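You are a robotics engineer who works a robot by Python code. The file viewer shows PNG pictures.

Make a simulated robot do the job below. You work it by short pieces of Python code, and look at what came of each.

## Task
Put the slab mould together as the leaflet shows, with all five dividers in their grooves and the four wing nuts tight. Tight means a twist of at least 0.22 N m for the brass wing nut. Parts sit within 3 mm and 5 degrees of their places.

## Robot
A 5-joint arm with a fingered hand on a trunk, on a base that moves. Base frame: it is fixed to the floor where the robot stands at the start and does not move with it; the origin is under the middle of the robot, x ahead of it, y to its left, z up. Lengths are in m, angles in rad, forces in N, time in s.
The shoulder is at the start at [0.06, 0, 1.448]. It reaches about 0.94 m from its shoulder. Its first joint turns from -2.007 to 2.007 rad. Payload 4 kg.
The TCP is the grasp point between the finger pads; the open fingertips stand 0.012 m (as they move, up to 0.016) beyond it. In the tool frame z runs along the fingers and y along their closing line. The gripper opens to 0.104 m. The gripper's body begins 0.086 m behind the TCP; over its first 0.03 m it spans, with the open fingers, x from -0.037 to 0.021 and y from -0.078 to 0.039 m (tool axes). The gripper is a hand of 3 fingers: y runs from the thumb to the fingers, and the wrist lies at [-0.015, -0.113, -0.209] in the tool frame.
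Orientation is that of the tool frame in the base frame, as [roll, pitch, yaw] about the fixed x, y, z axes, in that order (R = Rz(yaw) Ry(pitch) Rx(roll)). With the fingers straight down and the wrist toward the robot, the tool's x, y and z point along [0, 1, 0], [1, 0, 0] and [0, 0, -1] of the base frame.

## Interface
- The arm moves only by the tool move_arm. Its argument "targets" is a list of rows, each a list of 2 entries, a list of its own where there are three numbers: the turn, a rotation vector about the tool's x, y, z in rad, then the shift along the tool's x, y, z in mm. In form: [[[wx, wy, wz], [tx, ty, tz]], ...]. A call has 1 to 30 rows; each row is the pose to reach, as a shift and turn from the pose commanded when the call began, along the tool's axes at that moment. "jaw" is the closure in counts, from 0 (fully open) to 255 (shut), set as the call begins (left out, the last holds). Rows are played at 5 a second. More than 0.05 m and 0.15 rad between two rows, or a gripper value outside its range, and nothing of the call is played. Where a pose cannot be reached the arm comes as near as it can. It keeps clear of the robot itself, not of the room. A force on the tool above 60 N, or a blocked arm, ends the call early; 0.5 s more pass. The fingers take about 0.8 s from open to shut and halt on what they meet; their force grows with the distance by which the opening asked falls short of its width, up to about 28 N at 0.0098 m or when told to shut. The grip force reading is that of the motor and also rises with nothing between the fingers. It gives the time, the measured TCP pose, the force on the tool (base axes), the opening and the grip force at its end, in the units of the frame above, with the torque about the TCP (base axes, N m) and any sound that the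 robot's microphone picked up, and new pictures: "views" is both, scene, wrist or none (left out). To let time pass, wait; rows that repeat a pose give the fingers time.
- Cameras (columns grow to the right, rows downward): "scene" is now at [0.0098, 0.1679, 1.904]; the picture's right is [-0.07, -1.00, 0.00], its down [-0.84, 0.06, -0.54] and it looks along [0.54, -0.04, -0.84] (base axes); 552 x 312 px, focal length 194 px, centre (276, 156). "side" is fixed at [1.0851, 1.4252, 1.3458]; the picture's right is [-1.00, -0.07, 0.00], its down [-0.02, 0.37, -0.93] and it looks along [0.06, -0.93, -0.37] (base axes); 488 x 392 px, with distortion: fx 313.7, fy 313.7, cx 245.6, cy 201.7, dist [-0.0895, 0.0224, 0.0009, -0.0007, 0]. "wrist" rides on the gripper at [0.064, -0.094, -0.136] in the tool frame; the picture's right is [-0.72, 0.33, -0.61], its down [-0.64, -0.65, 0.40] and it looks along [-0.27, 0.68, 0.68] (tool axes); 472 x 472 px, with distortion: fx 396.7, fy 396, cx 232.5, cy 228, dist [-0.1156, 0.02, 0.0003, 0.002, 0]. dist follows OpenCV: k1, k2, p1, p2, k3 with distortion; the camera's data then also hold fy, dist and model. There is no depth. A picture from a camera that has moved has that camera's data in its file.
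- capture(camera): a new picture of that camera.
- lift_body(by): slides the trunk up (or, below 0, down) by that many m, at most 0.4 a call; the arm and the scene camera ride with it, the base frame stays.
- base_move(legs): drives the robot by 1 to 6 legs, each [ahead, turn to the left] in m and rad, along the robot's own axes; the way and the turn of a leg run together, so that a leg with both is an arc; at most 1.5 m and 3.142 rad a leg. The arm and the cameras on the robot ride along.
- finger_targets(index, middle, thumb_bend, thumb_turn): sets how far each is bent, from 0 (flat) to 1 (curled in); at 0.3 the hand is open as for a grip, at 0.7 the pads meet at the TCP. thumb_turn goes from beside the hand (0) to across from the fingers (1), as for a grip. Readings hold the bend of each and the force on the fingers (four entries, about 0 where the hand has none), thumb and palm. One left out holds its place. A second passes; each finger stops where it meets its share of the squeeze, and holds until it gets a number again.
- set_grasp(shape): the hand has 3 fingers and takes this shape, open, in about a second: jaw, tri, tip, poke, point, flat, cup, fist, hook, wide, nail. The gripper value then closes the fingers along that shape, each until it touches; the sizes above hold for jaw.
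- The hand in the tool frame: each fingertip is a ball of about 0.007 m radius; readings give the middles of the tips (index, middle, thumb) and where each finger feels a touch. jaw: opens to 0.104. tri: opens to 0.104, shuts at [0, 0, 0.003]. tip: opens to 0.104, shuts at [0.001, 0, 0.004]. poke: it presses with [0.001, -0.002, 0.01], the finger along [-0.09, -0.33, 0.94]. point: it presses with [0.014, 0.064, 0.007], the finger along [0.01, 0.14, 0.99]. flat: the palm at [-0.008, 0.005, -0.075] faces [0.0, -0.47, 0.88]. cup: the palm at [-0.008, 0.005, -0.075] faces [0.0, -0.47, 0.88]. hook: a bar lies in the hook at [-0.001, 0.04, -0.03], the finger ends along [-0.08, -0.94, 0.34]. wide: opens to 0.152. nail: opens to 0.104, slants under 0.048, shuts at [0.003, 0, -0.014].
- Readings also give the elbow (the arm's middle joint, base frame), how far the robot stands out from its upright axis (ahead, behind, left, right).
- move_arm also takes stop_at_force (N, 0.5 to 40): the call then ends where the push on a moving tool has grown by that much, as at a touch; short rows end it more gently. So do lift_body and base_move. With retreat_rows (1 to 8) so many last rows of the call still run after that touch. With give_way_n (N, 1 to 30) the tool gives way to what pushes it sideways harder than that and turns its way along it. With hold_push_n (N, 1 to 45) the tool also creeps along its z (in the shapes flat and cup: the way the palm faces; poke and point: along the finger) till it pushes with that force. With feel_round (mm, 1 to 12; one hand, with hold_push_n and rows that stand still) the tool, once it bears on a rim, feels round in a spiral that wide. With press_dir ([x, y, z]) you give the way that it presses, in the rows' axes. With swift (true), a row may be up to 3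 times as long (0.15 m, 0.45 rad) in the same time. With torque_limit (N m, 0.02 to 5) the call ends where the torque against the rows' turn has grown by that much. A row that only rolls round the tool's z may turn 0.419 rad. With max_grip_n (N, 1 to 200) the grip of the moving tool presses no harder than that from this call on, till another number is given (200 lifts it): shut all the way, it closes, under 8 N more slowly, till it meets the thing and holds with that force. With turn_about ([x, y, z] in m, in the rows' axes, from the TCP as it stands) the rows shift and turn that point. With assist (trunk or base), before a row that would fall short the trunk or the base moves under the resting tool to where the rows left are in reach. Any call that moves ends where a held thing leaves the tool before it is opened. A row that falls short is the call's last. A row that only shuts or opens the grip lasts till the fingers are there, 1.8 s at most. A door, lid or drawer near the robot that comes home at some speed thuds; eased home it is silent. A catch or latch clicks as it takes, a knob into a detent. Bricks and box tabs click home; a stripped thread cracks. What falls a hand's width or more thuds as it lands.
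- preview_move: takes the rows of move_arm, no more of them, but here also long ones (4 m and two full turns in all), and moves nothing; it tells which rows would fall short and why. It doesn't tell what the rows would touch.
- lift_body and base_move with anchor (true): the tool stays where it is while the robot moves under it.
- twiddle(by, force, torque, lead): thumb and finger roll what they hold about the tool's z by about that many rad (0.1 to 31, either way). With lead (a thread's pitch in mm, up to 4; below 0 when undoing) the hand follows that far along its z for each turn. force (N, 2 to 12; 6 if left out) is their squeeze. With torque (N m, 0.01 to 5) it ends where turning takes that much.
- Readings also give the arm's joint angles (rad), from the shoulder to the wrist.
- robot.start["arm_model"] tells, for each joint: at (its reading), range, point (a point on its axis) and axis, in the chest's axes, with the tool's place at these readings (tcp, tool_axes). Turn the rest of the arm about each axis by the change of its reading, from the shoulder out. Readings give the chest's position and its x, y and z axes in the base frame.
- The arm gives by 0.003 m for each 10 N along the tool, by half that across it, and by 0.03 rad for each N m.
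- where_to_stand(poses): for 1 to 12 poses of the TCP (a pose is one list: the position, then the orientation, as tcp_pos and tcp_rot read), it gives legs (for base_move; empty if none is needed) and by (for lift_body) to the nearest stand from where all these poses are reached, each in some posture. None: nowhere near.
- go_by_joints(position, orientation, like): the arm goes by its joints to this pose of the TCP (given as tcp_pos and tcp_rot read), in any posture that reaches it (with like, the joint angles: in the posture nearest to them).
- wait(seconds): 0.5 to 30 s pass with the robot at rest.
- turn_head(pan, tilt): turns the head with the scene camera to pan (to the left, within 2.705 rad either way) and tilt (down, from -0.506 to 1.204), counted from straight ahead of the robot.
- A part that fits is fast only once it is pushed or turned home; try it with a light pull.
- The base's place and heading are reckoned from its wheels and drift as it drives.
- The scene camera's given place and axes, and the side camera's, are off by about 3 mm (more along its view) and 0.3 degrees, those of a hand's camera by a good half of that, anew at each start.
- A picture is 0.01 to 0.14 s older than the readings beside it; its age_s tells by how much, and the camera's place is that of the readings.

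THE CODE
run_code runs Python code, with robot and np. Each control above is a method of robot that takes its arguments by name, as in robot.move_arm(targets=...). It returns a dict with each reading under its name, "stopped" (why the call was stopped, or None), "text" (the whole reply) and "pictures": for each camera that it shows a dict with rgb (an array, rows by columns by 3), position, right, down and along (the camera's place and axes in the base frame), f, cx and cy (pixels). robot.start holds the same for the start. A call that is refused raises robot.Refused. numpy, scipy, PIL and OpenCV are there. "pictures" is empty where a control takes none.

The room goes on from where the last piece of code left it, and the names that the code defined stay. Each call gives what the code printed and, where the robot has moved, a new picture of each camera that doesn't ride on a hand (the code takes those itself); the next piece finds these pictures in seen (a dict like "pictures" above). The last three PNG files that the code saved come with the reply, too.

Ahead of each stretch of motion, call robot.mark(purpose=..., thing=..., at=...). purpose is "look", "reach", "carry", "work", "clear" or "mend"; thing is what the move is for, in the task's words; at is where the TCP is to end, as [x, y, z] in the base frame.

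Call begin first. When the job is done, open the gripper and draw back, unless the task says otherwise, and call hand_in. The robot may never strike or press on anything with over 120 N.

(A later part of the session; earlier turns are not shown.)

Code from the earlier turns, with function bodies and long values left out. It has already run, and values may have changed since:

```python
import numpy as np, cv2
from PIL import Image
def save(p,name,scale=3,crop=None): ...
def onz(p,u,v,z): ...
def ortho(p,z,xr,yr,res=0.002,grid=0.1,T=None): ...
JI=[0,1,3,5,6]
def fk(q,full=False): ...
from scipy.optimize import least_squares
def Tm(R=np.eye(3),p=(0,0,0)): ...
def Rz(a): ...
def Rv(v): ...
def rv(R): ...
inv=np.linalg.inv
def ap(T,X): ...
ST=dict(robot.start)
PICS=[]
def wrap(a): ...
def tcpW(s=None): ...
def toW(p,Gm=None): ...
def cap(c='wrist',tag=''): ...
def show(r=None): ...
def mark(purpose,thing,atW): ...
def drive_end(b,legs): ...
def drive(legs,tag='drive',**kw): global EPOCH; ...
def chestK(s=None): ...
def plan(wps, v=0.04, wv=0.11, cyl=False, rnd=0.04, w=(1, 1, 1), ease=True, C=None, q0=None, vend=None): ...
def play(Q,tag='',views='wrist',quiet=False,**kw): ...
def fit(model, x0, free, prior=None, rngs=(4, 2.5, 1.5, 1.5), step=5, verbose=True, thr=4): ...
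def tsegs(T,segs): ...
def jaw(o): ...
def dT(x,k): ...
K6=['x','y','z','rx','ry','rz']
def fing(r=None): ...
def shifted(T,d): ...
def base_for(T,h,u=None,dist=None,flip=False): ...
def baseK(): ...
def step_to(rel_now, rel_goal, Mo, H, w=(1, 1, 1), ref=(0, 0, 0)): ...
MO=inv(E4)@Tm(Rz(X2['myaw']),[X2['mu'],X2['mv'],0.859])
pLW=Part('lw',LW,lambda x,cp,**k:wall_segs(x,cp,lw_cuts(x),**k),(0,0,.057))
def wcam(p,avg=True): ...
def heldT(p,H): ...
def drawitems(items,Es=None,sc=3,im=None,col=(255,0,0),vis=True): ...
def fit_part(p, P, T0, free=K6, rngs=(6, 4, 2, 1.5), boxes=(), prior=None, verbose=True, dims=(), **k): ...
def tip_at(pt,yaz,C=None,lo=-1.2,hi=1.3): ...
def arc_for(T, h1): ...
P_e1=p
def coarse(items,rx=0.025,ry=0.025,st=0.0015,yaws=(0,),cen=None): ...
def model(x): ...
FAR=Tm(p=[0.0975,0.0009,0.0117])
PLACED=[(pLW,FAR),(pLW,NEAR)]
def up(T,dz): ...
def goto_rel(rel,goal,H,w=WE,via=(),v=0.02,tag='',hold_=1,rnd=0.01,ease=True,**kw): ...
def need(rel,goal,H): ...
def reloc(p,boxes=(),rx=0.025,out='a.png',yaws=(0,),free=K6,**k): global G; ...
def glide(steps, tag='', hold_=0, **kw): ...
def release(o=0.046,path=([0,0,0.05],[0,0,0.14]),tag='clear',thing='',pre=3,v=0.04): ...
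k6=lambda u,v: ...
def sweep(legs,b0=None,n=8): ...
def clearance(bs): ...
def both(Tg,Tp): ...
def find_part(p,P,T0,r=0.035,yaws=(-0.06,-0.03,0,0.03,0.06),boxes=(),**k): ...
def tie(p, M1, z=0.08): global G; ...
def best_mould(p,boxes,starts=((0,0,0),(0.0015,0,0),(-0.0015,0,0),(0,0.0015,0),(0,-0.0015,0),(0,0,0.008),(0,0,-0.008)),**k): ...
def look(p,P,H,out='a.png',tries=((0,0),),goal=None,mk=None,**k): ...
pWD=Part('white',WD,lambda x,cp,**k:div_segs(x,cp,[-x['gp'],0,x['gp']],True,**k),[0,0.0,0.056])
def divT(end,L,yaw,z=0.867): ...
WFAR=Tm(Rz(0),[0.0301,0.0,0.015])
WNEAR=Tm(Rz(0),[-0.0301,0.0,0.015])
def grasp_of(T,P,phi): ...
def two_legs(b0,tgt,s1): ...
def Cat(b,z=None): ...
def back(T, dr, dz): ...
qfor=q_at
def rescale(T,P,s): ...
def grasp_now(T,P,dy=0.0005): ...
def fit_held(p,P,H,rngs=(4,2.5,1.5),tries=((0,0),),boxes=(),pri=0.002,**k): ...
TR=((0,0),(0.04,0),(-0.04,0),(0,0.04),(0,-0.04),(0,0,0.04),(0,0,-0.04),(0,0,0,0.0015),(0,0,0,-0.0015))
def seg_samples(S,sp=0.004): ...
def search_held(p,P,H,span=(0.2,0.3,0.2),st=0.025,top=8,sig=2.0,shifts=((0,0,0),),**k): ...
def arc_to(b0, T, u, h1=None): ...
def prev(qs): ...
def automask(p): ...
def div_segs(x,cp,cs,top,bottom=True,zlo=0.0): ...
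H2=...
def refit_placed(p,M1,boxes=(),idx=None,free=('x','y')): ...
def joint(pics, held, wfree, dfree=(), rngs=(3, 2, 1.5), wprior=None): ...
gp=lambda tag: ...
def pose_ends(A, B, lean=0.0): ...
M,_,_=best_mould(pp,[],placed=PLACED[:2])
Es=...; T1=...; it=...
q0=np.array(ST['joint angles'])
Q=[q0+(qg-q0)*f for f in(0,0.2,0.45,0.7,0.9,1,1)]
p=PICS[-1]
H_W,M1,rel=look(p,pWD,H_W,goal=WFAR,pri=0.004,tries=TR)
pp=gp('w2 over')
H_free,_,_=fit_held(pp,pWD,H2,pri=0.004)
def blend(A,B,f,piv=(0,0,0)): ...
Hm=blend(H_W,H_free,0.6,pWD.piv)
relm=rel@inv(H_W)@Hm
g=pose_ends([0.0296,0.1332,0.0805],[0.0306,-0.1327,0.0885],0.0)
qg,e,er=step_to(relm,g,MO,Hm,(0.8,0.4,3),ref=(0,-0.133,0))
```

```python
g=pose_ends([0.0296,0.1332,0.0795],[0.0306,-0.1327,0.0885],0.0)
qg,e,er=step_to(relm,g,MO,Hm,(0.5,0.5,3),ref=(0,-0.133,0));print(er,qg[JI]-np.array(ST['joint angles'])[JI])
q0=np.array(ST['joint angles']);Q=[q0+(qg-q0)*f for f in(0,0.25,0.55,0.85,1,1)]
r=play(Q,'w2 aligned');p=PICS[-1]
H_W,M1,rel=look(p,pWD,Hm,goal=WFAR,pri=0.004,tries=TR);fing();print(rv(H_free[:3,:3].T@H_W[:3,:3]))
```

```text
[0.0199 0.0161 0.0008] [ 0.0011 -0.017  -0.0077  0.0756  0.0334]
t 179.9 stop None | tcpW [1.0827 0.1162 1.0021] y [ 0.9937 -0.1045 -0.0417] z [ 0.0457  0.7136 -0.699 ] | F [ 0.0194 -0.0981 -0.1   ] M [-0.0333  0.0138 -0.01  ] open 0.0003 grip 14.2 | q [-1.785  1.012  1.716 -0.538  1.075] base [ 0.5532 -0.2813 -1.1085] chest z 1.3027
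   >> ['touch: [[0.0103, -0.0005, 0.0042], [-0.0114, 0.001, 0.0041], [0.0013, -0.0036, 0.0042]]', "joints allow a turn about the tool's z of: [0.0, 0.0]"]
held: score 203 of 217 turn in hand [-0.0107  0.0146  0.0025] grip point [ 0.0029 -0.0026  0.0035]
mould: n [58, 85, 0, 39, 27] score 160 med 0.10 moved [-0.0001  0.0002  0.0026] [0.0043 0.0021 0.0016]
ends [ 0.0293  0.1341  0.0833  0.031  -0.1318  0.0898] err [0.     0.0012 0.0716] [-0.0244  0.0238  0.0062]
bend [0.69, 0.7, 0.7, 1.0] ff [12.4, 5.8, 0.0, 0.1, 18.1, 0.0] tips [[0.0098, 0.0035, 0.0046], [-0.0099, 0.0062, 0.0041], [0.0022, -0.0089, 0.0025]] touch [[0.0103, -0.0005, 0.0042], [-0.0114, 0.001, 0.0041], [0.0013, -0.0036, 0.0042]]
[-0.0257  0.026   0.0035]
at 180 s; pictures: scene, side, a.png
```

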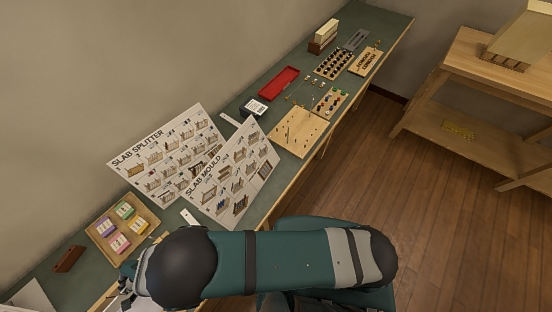

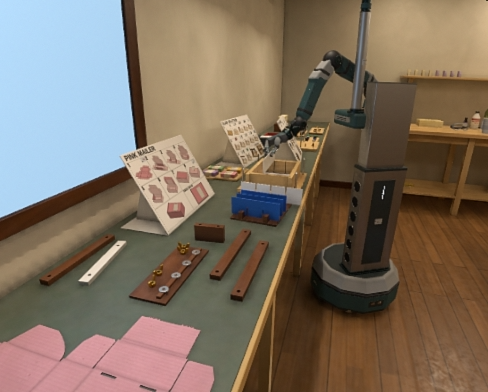

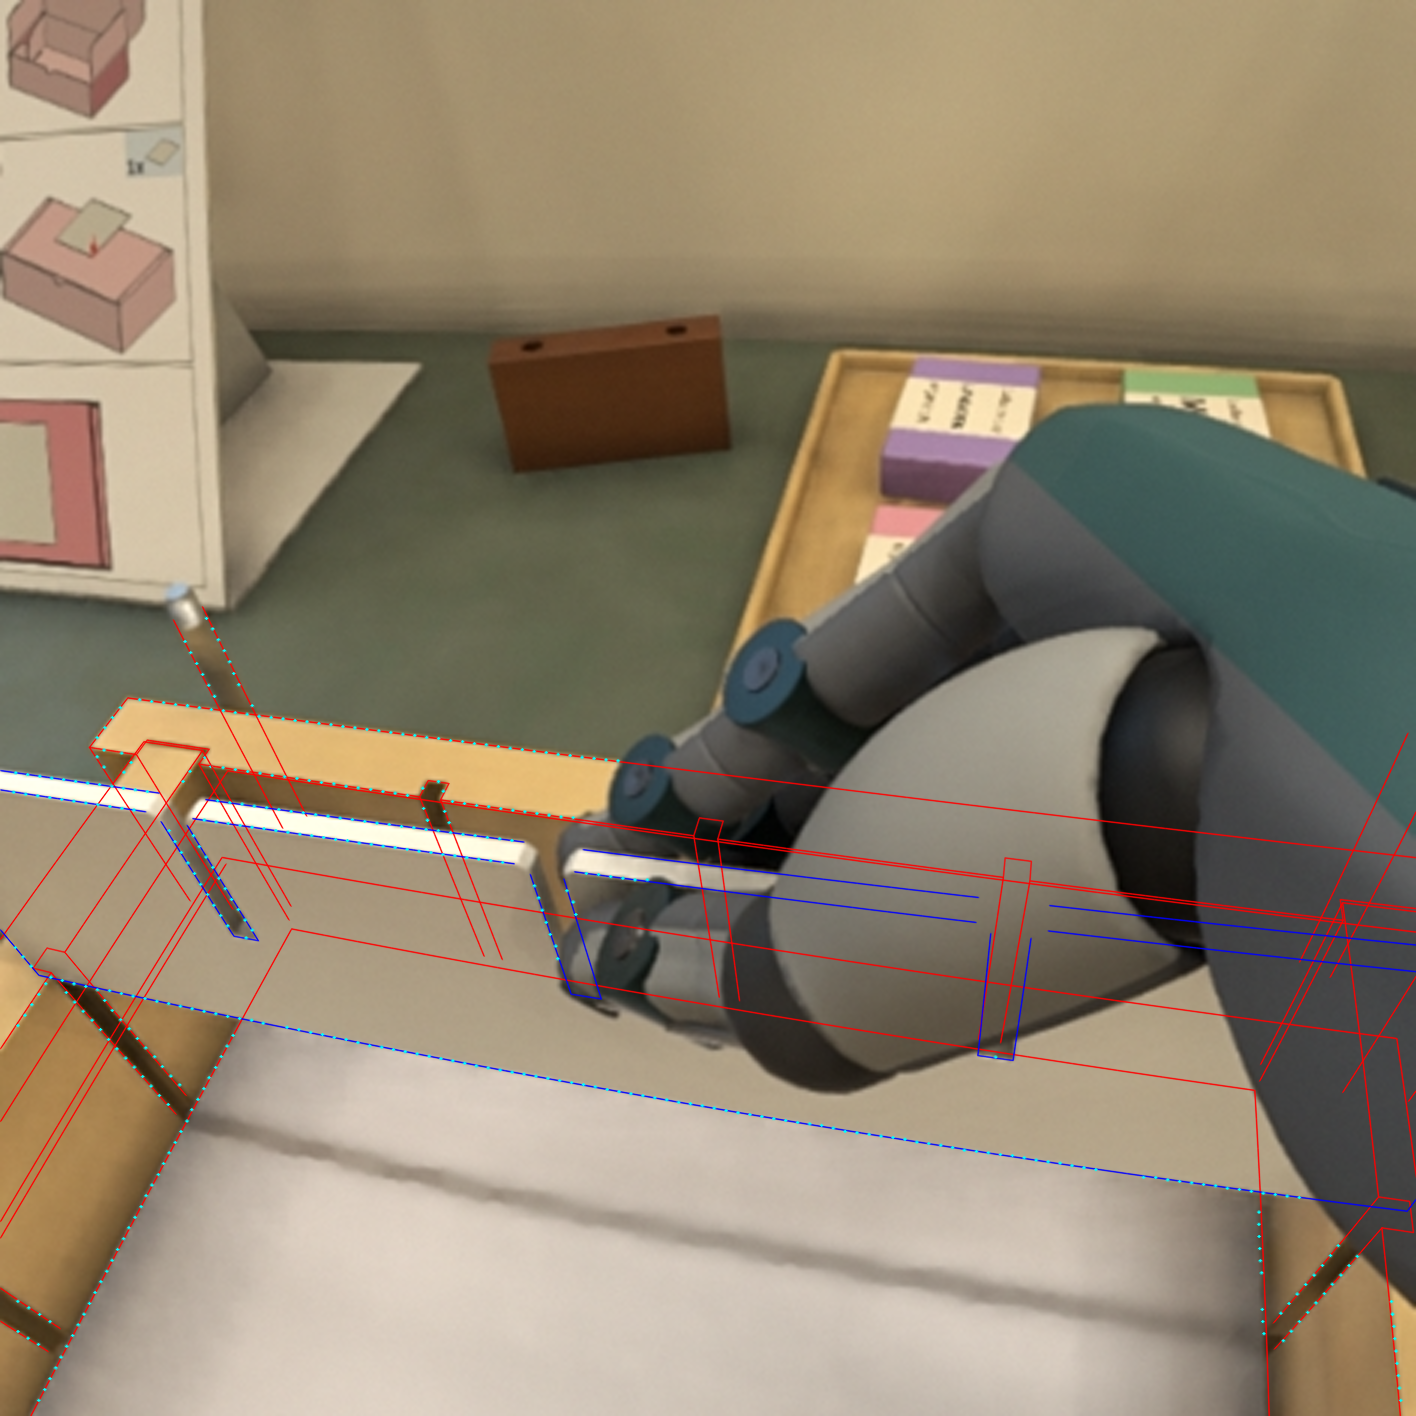

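```python
show()
mark('carry','first white divider',(MO@WFAR@inv(H_W))[:3,3])
r=glide([([-0.0002,-0.0008,-0.003],2),([-0.0002,-0.001,-0.011],5)],tag='w2 enter2',stop_at_force=1.5)
p=PICS[-1]
H_W,M1,rel=look(p,pWD,H_W,goal=WFAR,pri=0.004,tries=TR);print(rv(H_free[:3,:3].T@H_W[:3,:3]))
```

```text
t 179.9 stop None | tcpW [1.0826 0.1163 1.0021] y [ 0.9935 -0.106  -0.0417] z [ 0.0468  0.7135 -0.699 ] | F [ 0.0193 -0.0981 -0.1   ] M [-0.0333  0.0138 -0.01  ] open 0.0003 grip 14.2 | q [-1.785  1.012  1.716 -0.538  1.075] base [ 0.5525 -0.2803 -1.1101] chest z 1.3027
t 181.6 stop None | tcpW [1.0821 0.1125 0.9903] y [ 0.9934 -0.1069 -0.0415] z [ 0.0479  0.7163 -0.6962] | F [-0.3522  0.2366 -0.5   ] M [-0.0529  0.01    0.    ] open 0.0003 grip 14.1 | q [-1.784  1.038  1.707 -0.553  1.075] base [ 0.5525 -0.2803 -1.1101] chest z 1.3027
   >> ['touch: [[0.0106, 0.0005, 0.004], [-0.0109, 0.0002, 0.0039], [0.0036, -0.0044, 0.004]]', "joints allow a turn about the tool's z of: [0.0, 0.0]"]
held: score 191 of 202 turn in hand [ 0.0147 -0.0289 -0.0041] grip point [ 0.0034 -0.0029  0.004 ]
mould: n [62, 101, 0, 34, 16] score 170 med 0.11 moved [ 0.0003 -0.0007  0.0012] [ 0.0032  0.0012 -0.0039]
ends [ 0.0301  0.1338  0.0759  0.0314 -0.1322  0.0776] err [0.0006 0.0008 0.0617] [-0.0066 -0.0041  0.0048]
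[-0.011  -0.0029 -0.0004]
at 182 s; pictures: scene, side, a.png
```

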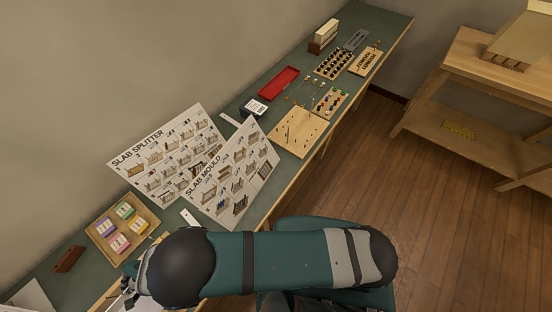

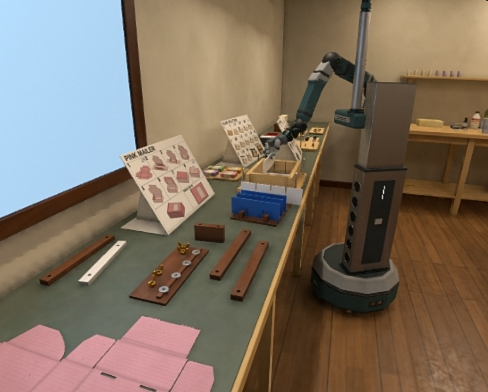

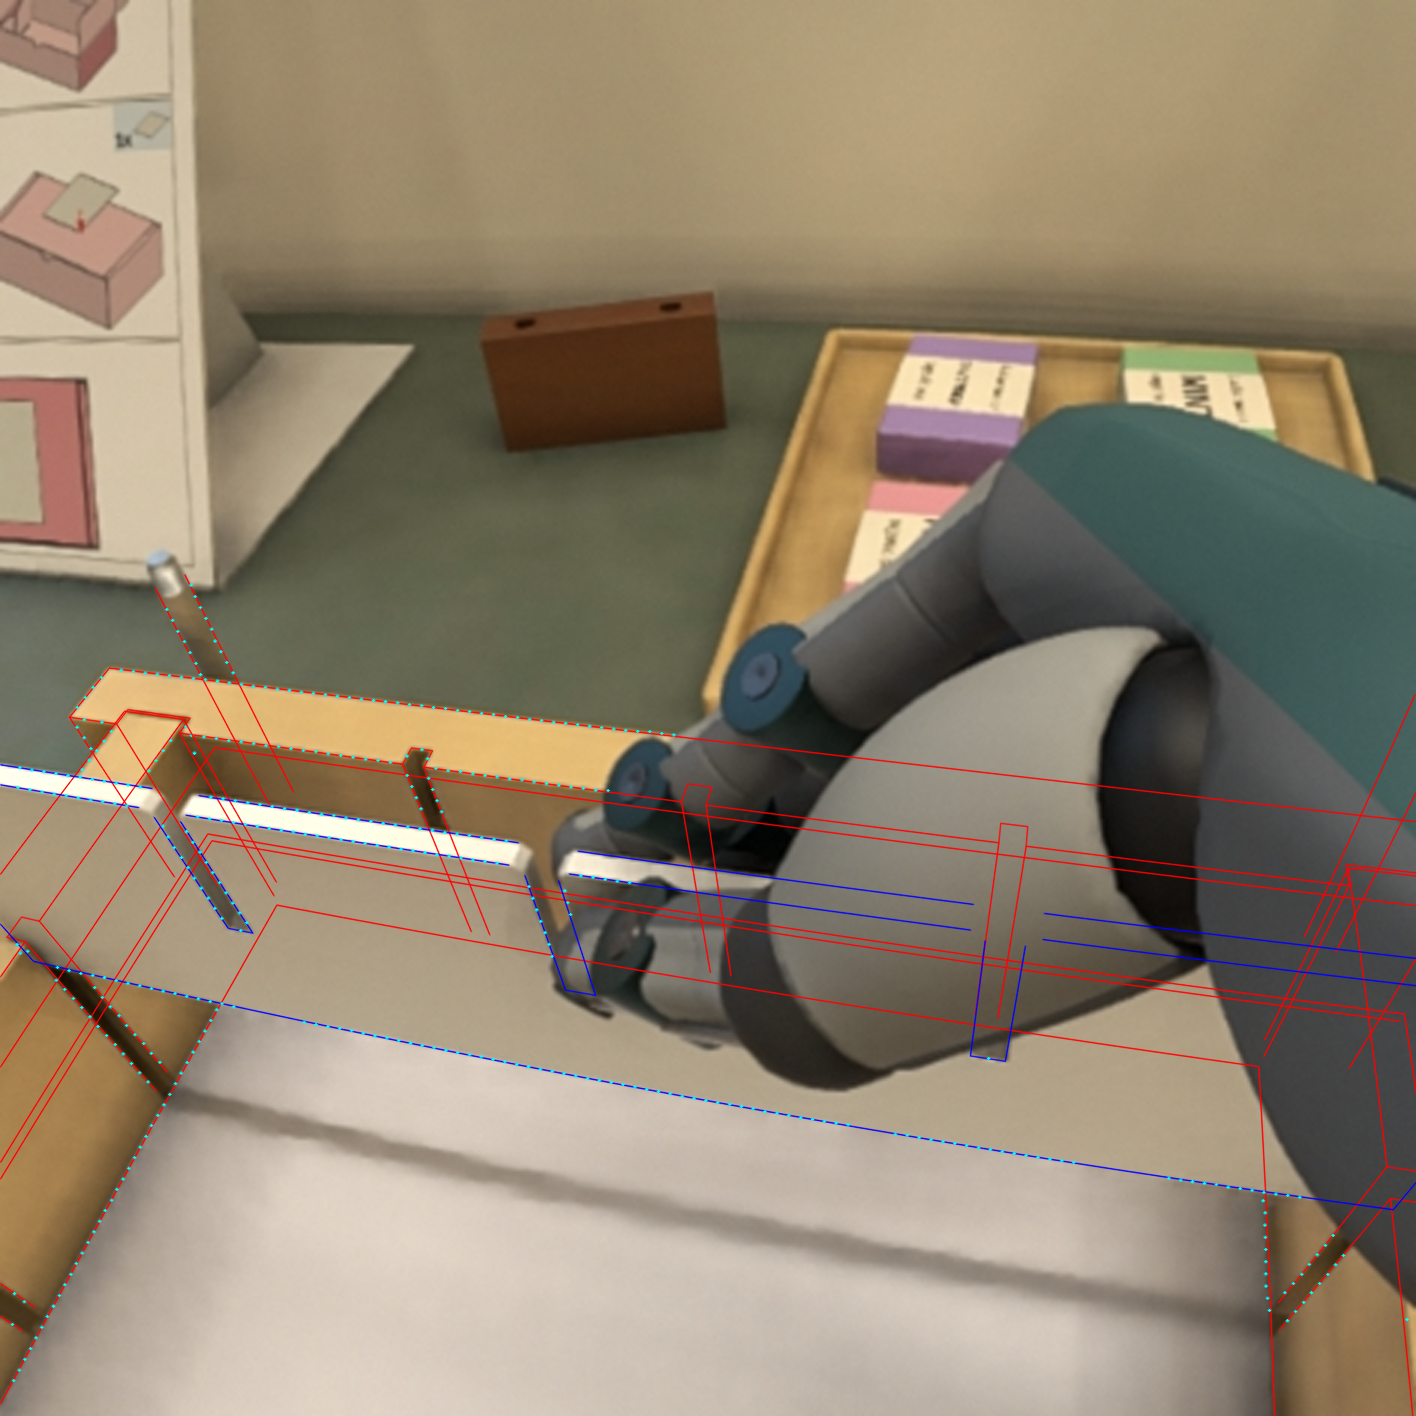

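```python
r=glide([([0,-0.0006,-0.052],11),([0,-0.0006,-0.065],6)],tag='w2 seat',stop_at_force=4)
p=PICS[-1]
H_W,M1,rel=look(p,pWD,H_W,goal=WFAR,pri=0.004,tries=TR)
```

```text
t 185.5 stop stopped in row 17: the force on the tool changed by as much as was asked; the commanded pose now lies on the row's line, as far along as the tool got | tcpW [1.08   0.1144 0.9307] y [ 0.9937 -0.1039 -0.0415] z [ 0.0459  0.7171 -0.6955] | F [-0.7446 -1.3731  1.3   ] M [0.0039 0.0314 0.02  ] open 0.0003 grip 13.7 | q [-1.784  1.196  1.607 -0.611  1.075] base [ 0.5537 -0.2814 -1.1062] chest z 1.3026
   >> ['touch: [[0.0109, -0.0007, 0.0041], [-0.0115, 0.0006, 0.004], [0.003, -0.0036, 0.0035]]', "joints allow a turn about the tool's z of: [0.0, 0.0]", "stopped in row 17: the force on the tool changed by as much as was asked; the commanded pose now lies on the row's line, as far along as the tool got"]
held: score 150 of 208 turn in hand [-0.005   0.0344 -0.0075] grip point [ 0.0039 -0.0039  0.0029]
mould: n [61, 206, 0, 6, 0] score 240 med 0.10 moved [-0.0006  0.0014  0.0005] [ 0.0028 -0.0062  0.0022]
ends [ 0.0281  0.1324  0.0175  0.0268 -0.1335  0.0202] err [-0.0026 -0.0006  0.0038] [-0.0103  0.0369 -0.0048]
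at 186 s; pictures: scene, side, a.png
```

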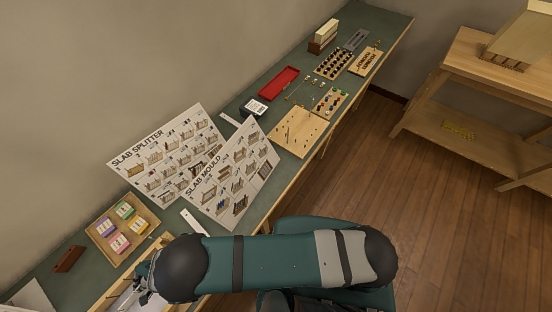

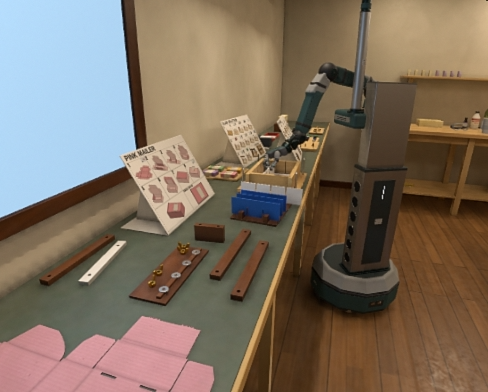

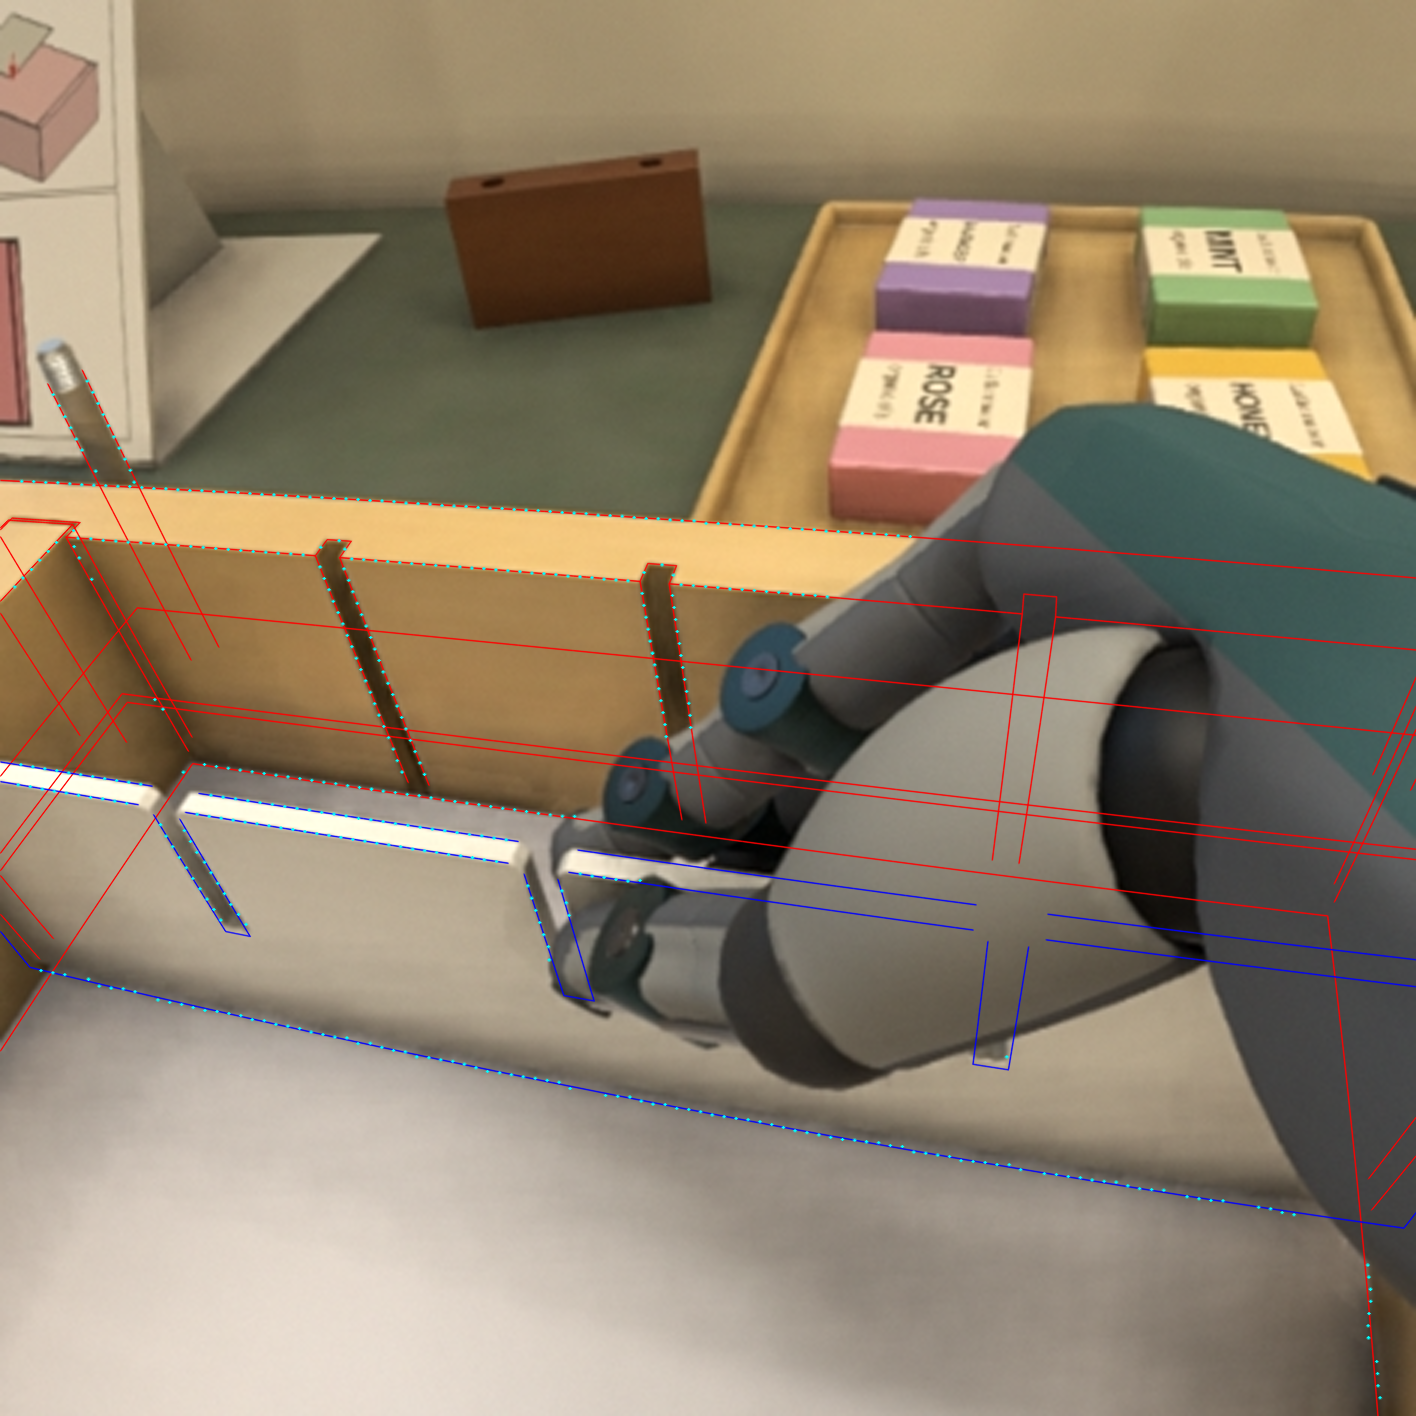

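```python
WFAR=Tm(Rz(0.003),[0.0303,0.0,0.015]);PLACED.append((pWD,WFAR))
TW1=Tm(Rz(-0.117-np.pi/2),[1.0178,0.4090,0.8745])
PHI=np.radians(45);Tg=grasp_of(TW1,pWD,PHI)
bg,dist,az=base_for(Tg,-2.38,u=0.56);print(bg,dist,qfor(Tg,Cat(bg))[JI])
def line_arc(b0,tgt,first='line'):
    t=wrap(tgt[2]-b0[2]);f=(lambda x:[[x[0],0.],[x[1],t]]) if first=='line' else (lambda x:[[x[0],t],[x[1],0.]])
    return f(least_squares(lambda x:drive_end(b0,f(x))[:2]-tgt[:2],[0.,0.]).x)
legs=line_arc(baseK(),bg);print(legs,clearance(sweep(legs)))
T=tcpW();Q=plan([shifted(T,[0,0,0.06]),back(T,0.06,0.135)],v=0.04,rnd=0.03);print(Q[-1][JI]);r=prev(Q[1:])
print(np.array([np.r_[b,(Cat(b)@fk(Q[-1]))[:3,3]] for b in sweep(legs,n=4)]))
Tpl=MO@up(WNEAR,0.075)@inv(H_free);lg,be=arc_to(bg,Tpl,0.55);print(lg,be,qfor(Tpl,Cat(be))[JI],clearance(sweep(lg,bg)))
print([l for l in ST['text'].split('\n') if 'stands' in l or 'ahead' in l])
```

```text
[ 0.56    1.0476 -2.38  ] 0.5774688853363763 [-1.446   1.374   1.1438 -0.3469  1.0291]
[[np.float64(-0.37756613924456023), 0.0], [np.float64(-1.077398933622148), np.float64(-1.2692823891729328)]] 0.09842130425050065
[-1.7838  0.7607  2.017  -0.5877  1.0767]
every row is in reach
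fingertips at the last pose, as now bent (base frame): [[1.019, -0.136, 1.071], [1.017, -0.151, 1.056], [1.006, -0.138, 1.066]]
[[ 0.5109 -0.1973 -1.1107  0.9922  0.1602  1.0657]
 [ 0.469  -0.1128 -1.1107  0.9503  0.2448  1.0657]
 [ 0.4271 -0.0282 -1.1107  0.9084  0.3293  1.0657]
 [ 0.3852  0.0564 -1.1107  0.8665  0.4139  1.0657]
 [ 0.3056  0.3125 -1.428   0.8744  0.502   1.0657]
 [ 0.3098  0.5807 -1.7454  0.9094  0.5833  1.0657]
 [ 0.3976  0.8342 -2.0627  0.968   0.6495  1.0657]
 [ 0.56    1.0476 -2.38    1.0443  0.6942  1.0657]]
[[np.float64(1.4237730388321417), np.float64(1.6027357009361125)]] [ 0.55   -0.2286 -0.7773] [-1.4436  0.8949  2.0727 -0.7714  1.069 ] 0.08420508608416269
['stands out: [0.286, 0.286, 0.678, 0.326]']
at 186 s; pictures: scene, side
```

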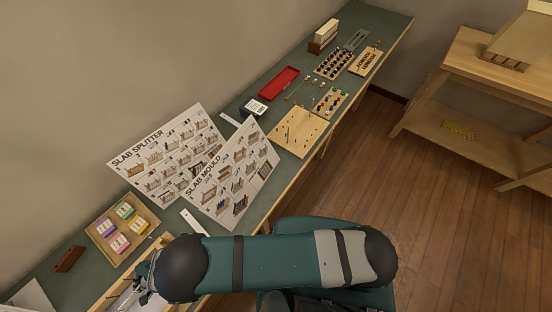

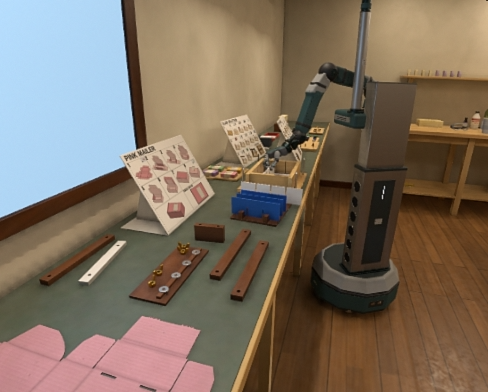

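```python
ps=[q_ for q_ in PICS if q_['cam']=='scene' and q_.get('tag')=='to rack stand'][-1]
im=ortho(toW(ps),0.0,(-1.0,1.0),(-0.8,1.8),res=0.003,grid=0.2)
Image.fromarray(im).save('a.png')
print([onz(toW(ps),u,v,0.)[:2] for u,v in [(398,266),(397,156),(342,80),(430,312)]])
```

```text
[array([-0.1651,  1.2379]), array([-0.755 ,  0.3752]), array([-0.7536, -0.8655]), array([-0.2117,  1.5524])]
at 186 s; pictures: a.png
```

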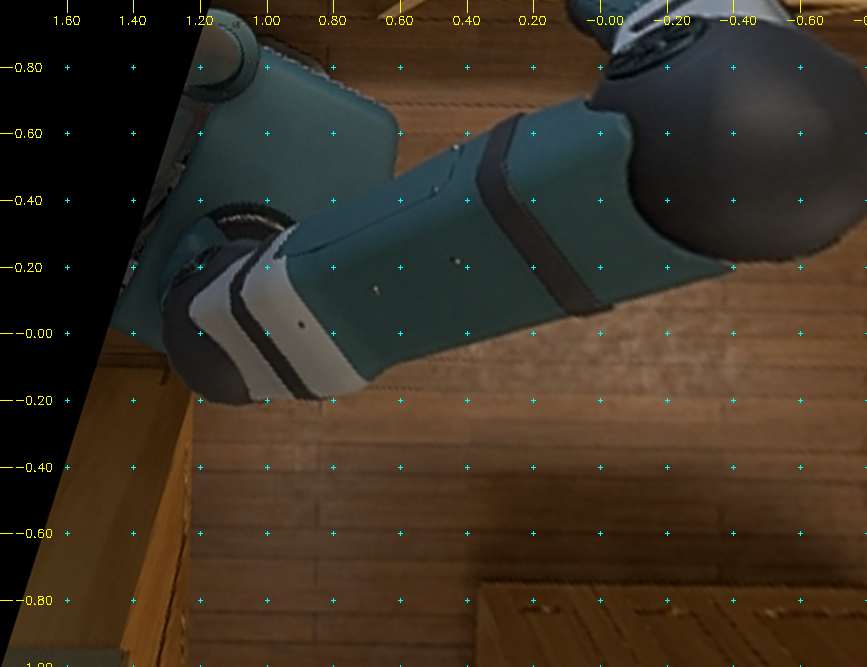

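```python
mark('clear','first white divider',(chestK()@fk(Q[-1]))[:3,3])
r=play([Q[0]]*2+Q,'w2 clear',jaw=jaw(0.026));pc=PICS[-1]
mark('reach','second white divider',Tg[:3,3])
r=drive(legs,'to rack 2')
p=cap('wrist','rack hover 2')
Mx,it2,Es2=best_mould(pc,[]);o_=refit_placed(pc,Mx,idx=(4,),free=('x','y','z','rx','rz'))
Image.fromarray(drawitems(it2,Es2)).save('a.png');save(p,'b.png',3)
```

```text
t 188.4 stop None | tcpW [1.034  0.0761 1.0678] y [ 0.9935 -0.1061 -0.0415] z [ 0.0475  0.717  -0.6955] | F [ 1.2151 -0.4728 -0.6   ] M [-0.0294 -0.0058  0.01  ] open 0.0253 grip 0.1 | q [-1.784  0.759  2.016 -0.585  1.075] base [ 0.5538 -0.2815 -1.1084] chest z 1.3027
   >> ["joints allow a turn about the tool's z of: [0.0, 0.0]"]
t 196.4 stop None | tcpW [1.0526 0.6344 1.0667] y [ 0.1224 -0.9917 -0.0403] z [ 0.7063  0.1155 -0.6984] | F [-0.7856 -0.6654  0.2   ] M [-0.0412  0.002   0.02  ] open 0.0253 grip 0.0 | q [-1.784  0.759  2.016 -0.583  1.075] base [ 0.5958  1.0159 -2.4504] chest z 1.3033
mould: n [115, 96, 4, 82, 69, 8] score 271 med 0.21 moved [-0.0003  0.0007  0.0018] [ 0.0112 -0.0016  0.0029]
4 white [0.03   0.0002 0.0193] [-0.0163 -0.     -0.0073] was [0.0303 0.    ] 55 58
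at 196 s; pictures: scene, side, a.png, b.png
```

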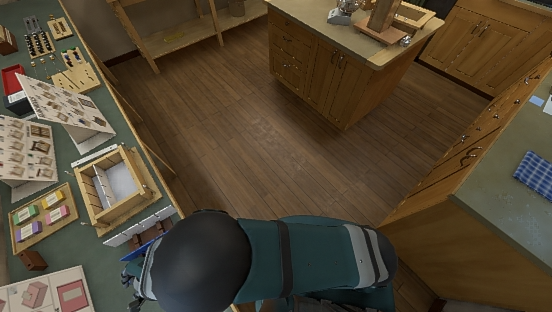

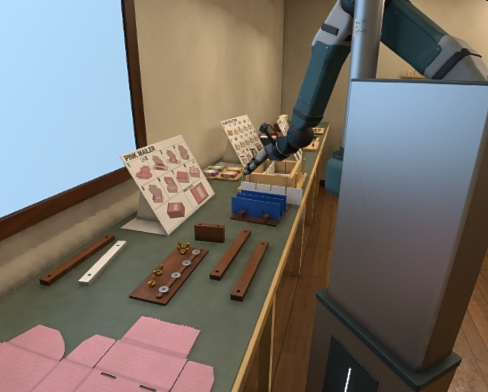

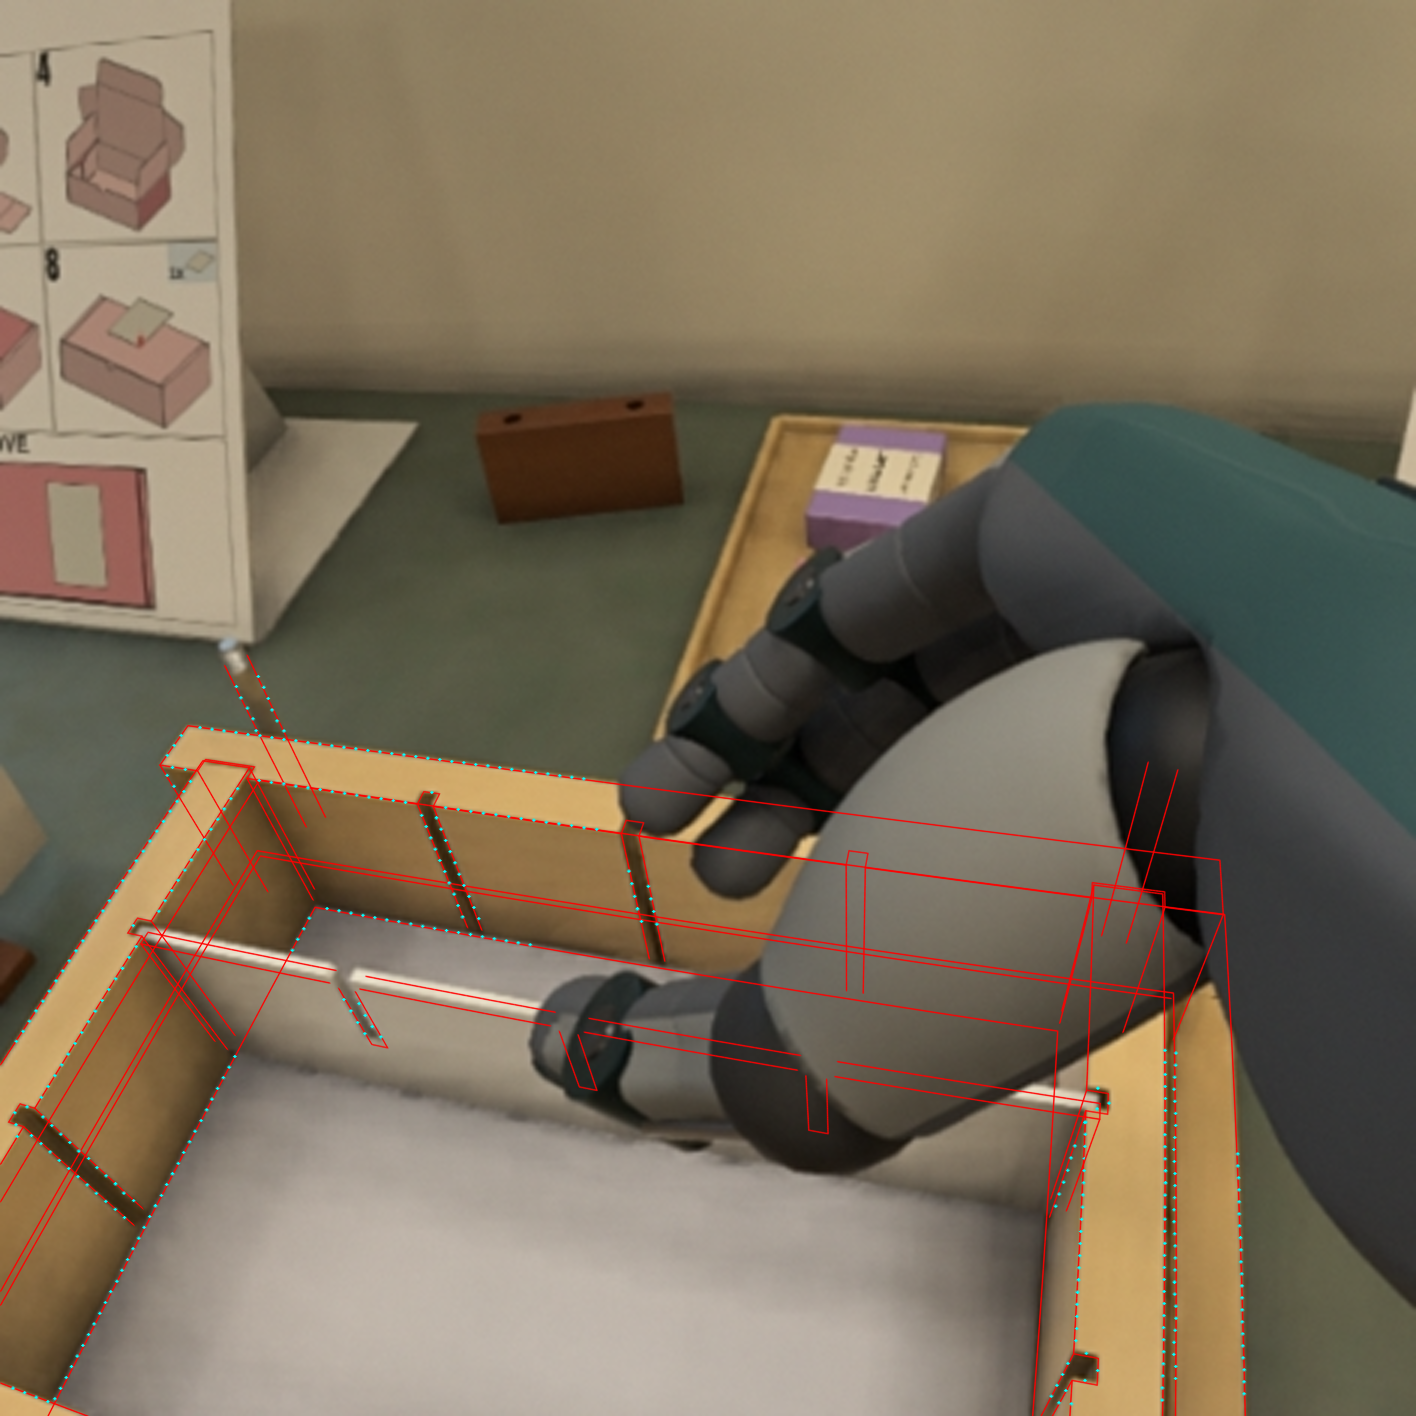

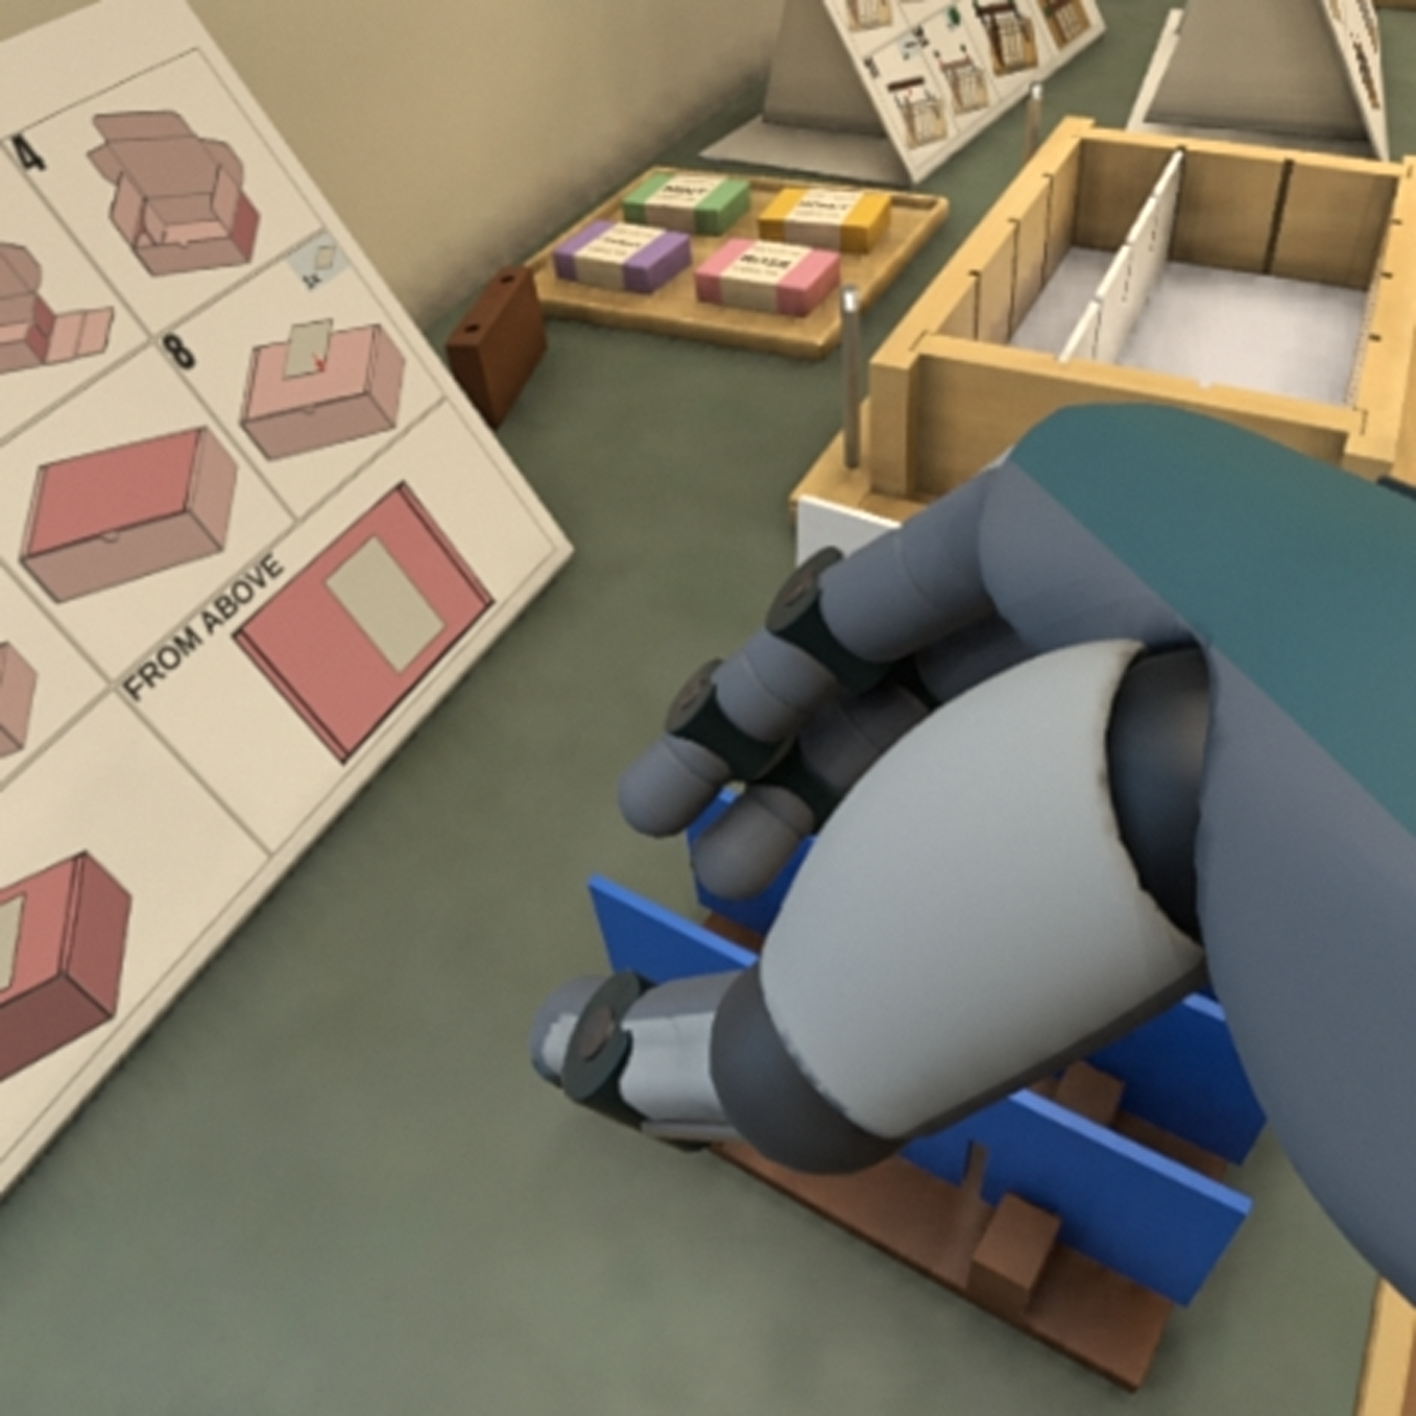

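```python
d=reloc(p,rx=0.04,yaws=(-0.06,-0.04,-0.02,0,0.02,0.04,0.06),out=None)
M1,it2,Es2=best_mould(p,[]);tie(p,M1);P_k2=p
def fit_multi(obs,j,free=('x','y','z','rx','rz'),T0=None,rngs=(4,2.5,1.5),prior=None,dims=(),**k):
    # obs: (picture, mould pose); fits placed part j in the mould's frame
    P,T=PLACED[j];T=T if T0 is None else T0;D=[]
    for pp,M in obs:
        c=wcam(pp);D.append((c,M,ap(inv(M@T),c['position']),(automask(pp),[P2_.box(M@T2,0.0003) for i,(P2_,T2) in enumerate(PLACED) if i!=j])))
    mod=lambda x:[(c,tsegs(M@T@dT(x,''),P.segs(cp,x,bottom=False,zlo=0.008)),m) for c,M,cp,m in D]
    x,Es=fit(mod,dict(P.d,**{a:0. for a in K6}),list(free)+list(dims),prior,rngs=rngs,step=3,thr=3);T1=T@dT(x,'');a=P.d['L']/2
    print('top ends',ap(T1,[[0,a,P.d['h']],[0,-a,P.d['h']]]).ravel());return T1,mod(x),Es
T1,it,Es=fit_multi([(pc,Mx),(p,M1)],4,T0=up(WFAR,0.003))
a_=drawitems(it[:1],Es[:1],sc=4)[1150:1600,100:1550];b_=drawitems(it[1:],Es[1:],sc=7,im=drawitems(it2[:5],None,sc=7,col=(0,200,0)))[200:1000,1850:3300]
Image.fromarray(np.vstack([a_,b_])).save('a.png')
```

```text
n [58, 97, 40, 45, 67, 35] median |res| 0.18 px x=0.0006(0.0001) y=-0.0018(0.0005) z=0.0007(0.0002) rx=-0.0064(0.0006) ry=-0.0000(0.0011) rz=-0.0019(0.0009)
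drift [-0.0082 -0.0166  0.0007] [-0.0064  0.0001 -0.0219]
mould: n [57, 97, 43, 44, 67, 35] score 229 med 0.18 moved [ 0.0002 -0.0011  0.0004] [-0.0072  0.0001 -0.0006]
n [82, 42] median |res| 0.12 px x=0.0007(0.0002) y=0.0026(0.0005) z=-0.0007(0.0005) rx=0.0643(0.0088) rz=0.0340(0.0042)
top ends [ 0.0262  0.1311  0.0907  0.036  -0.1342  0.0736]
at 196 s; pictures: a.png
```

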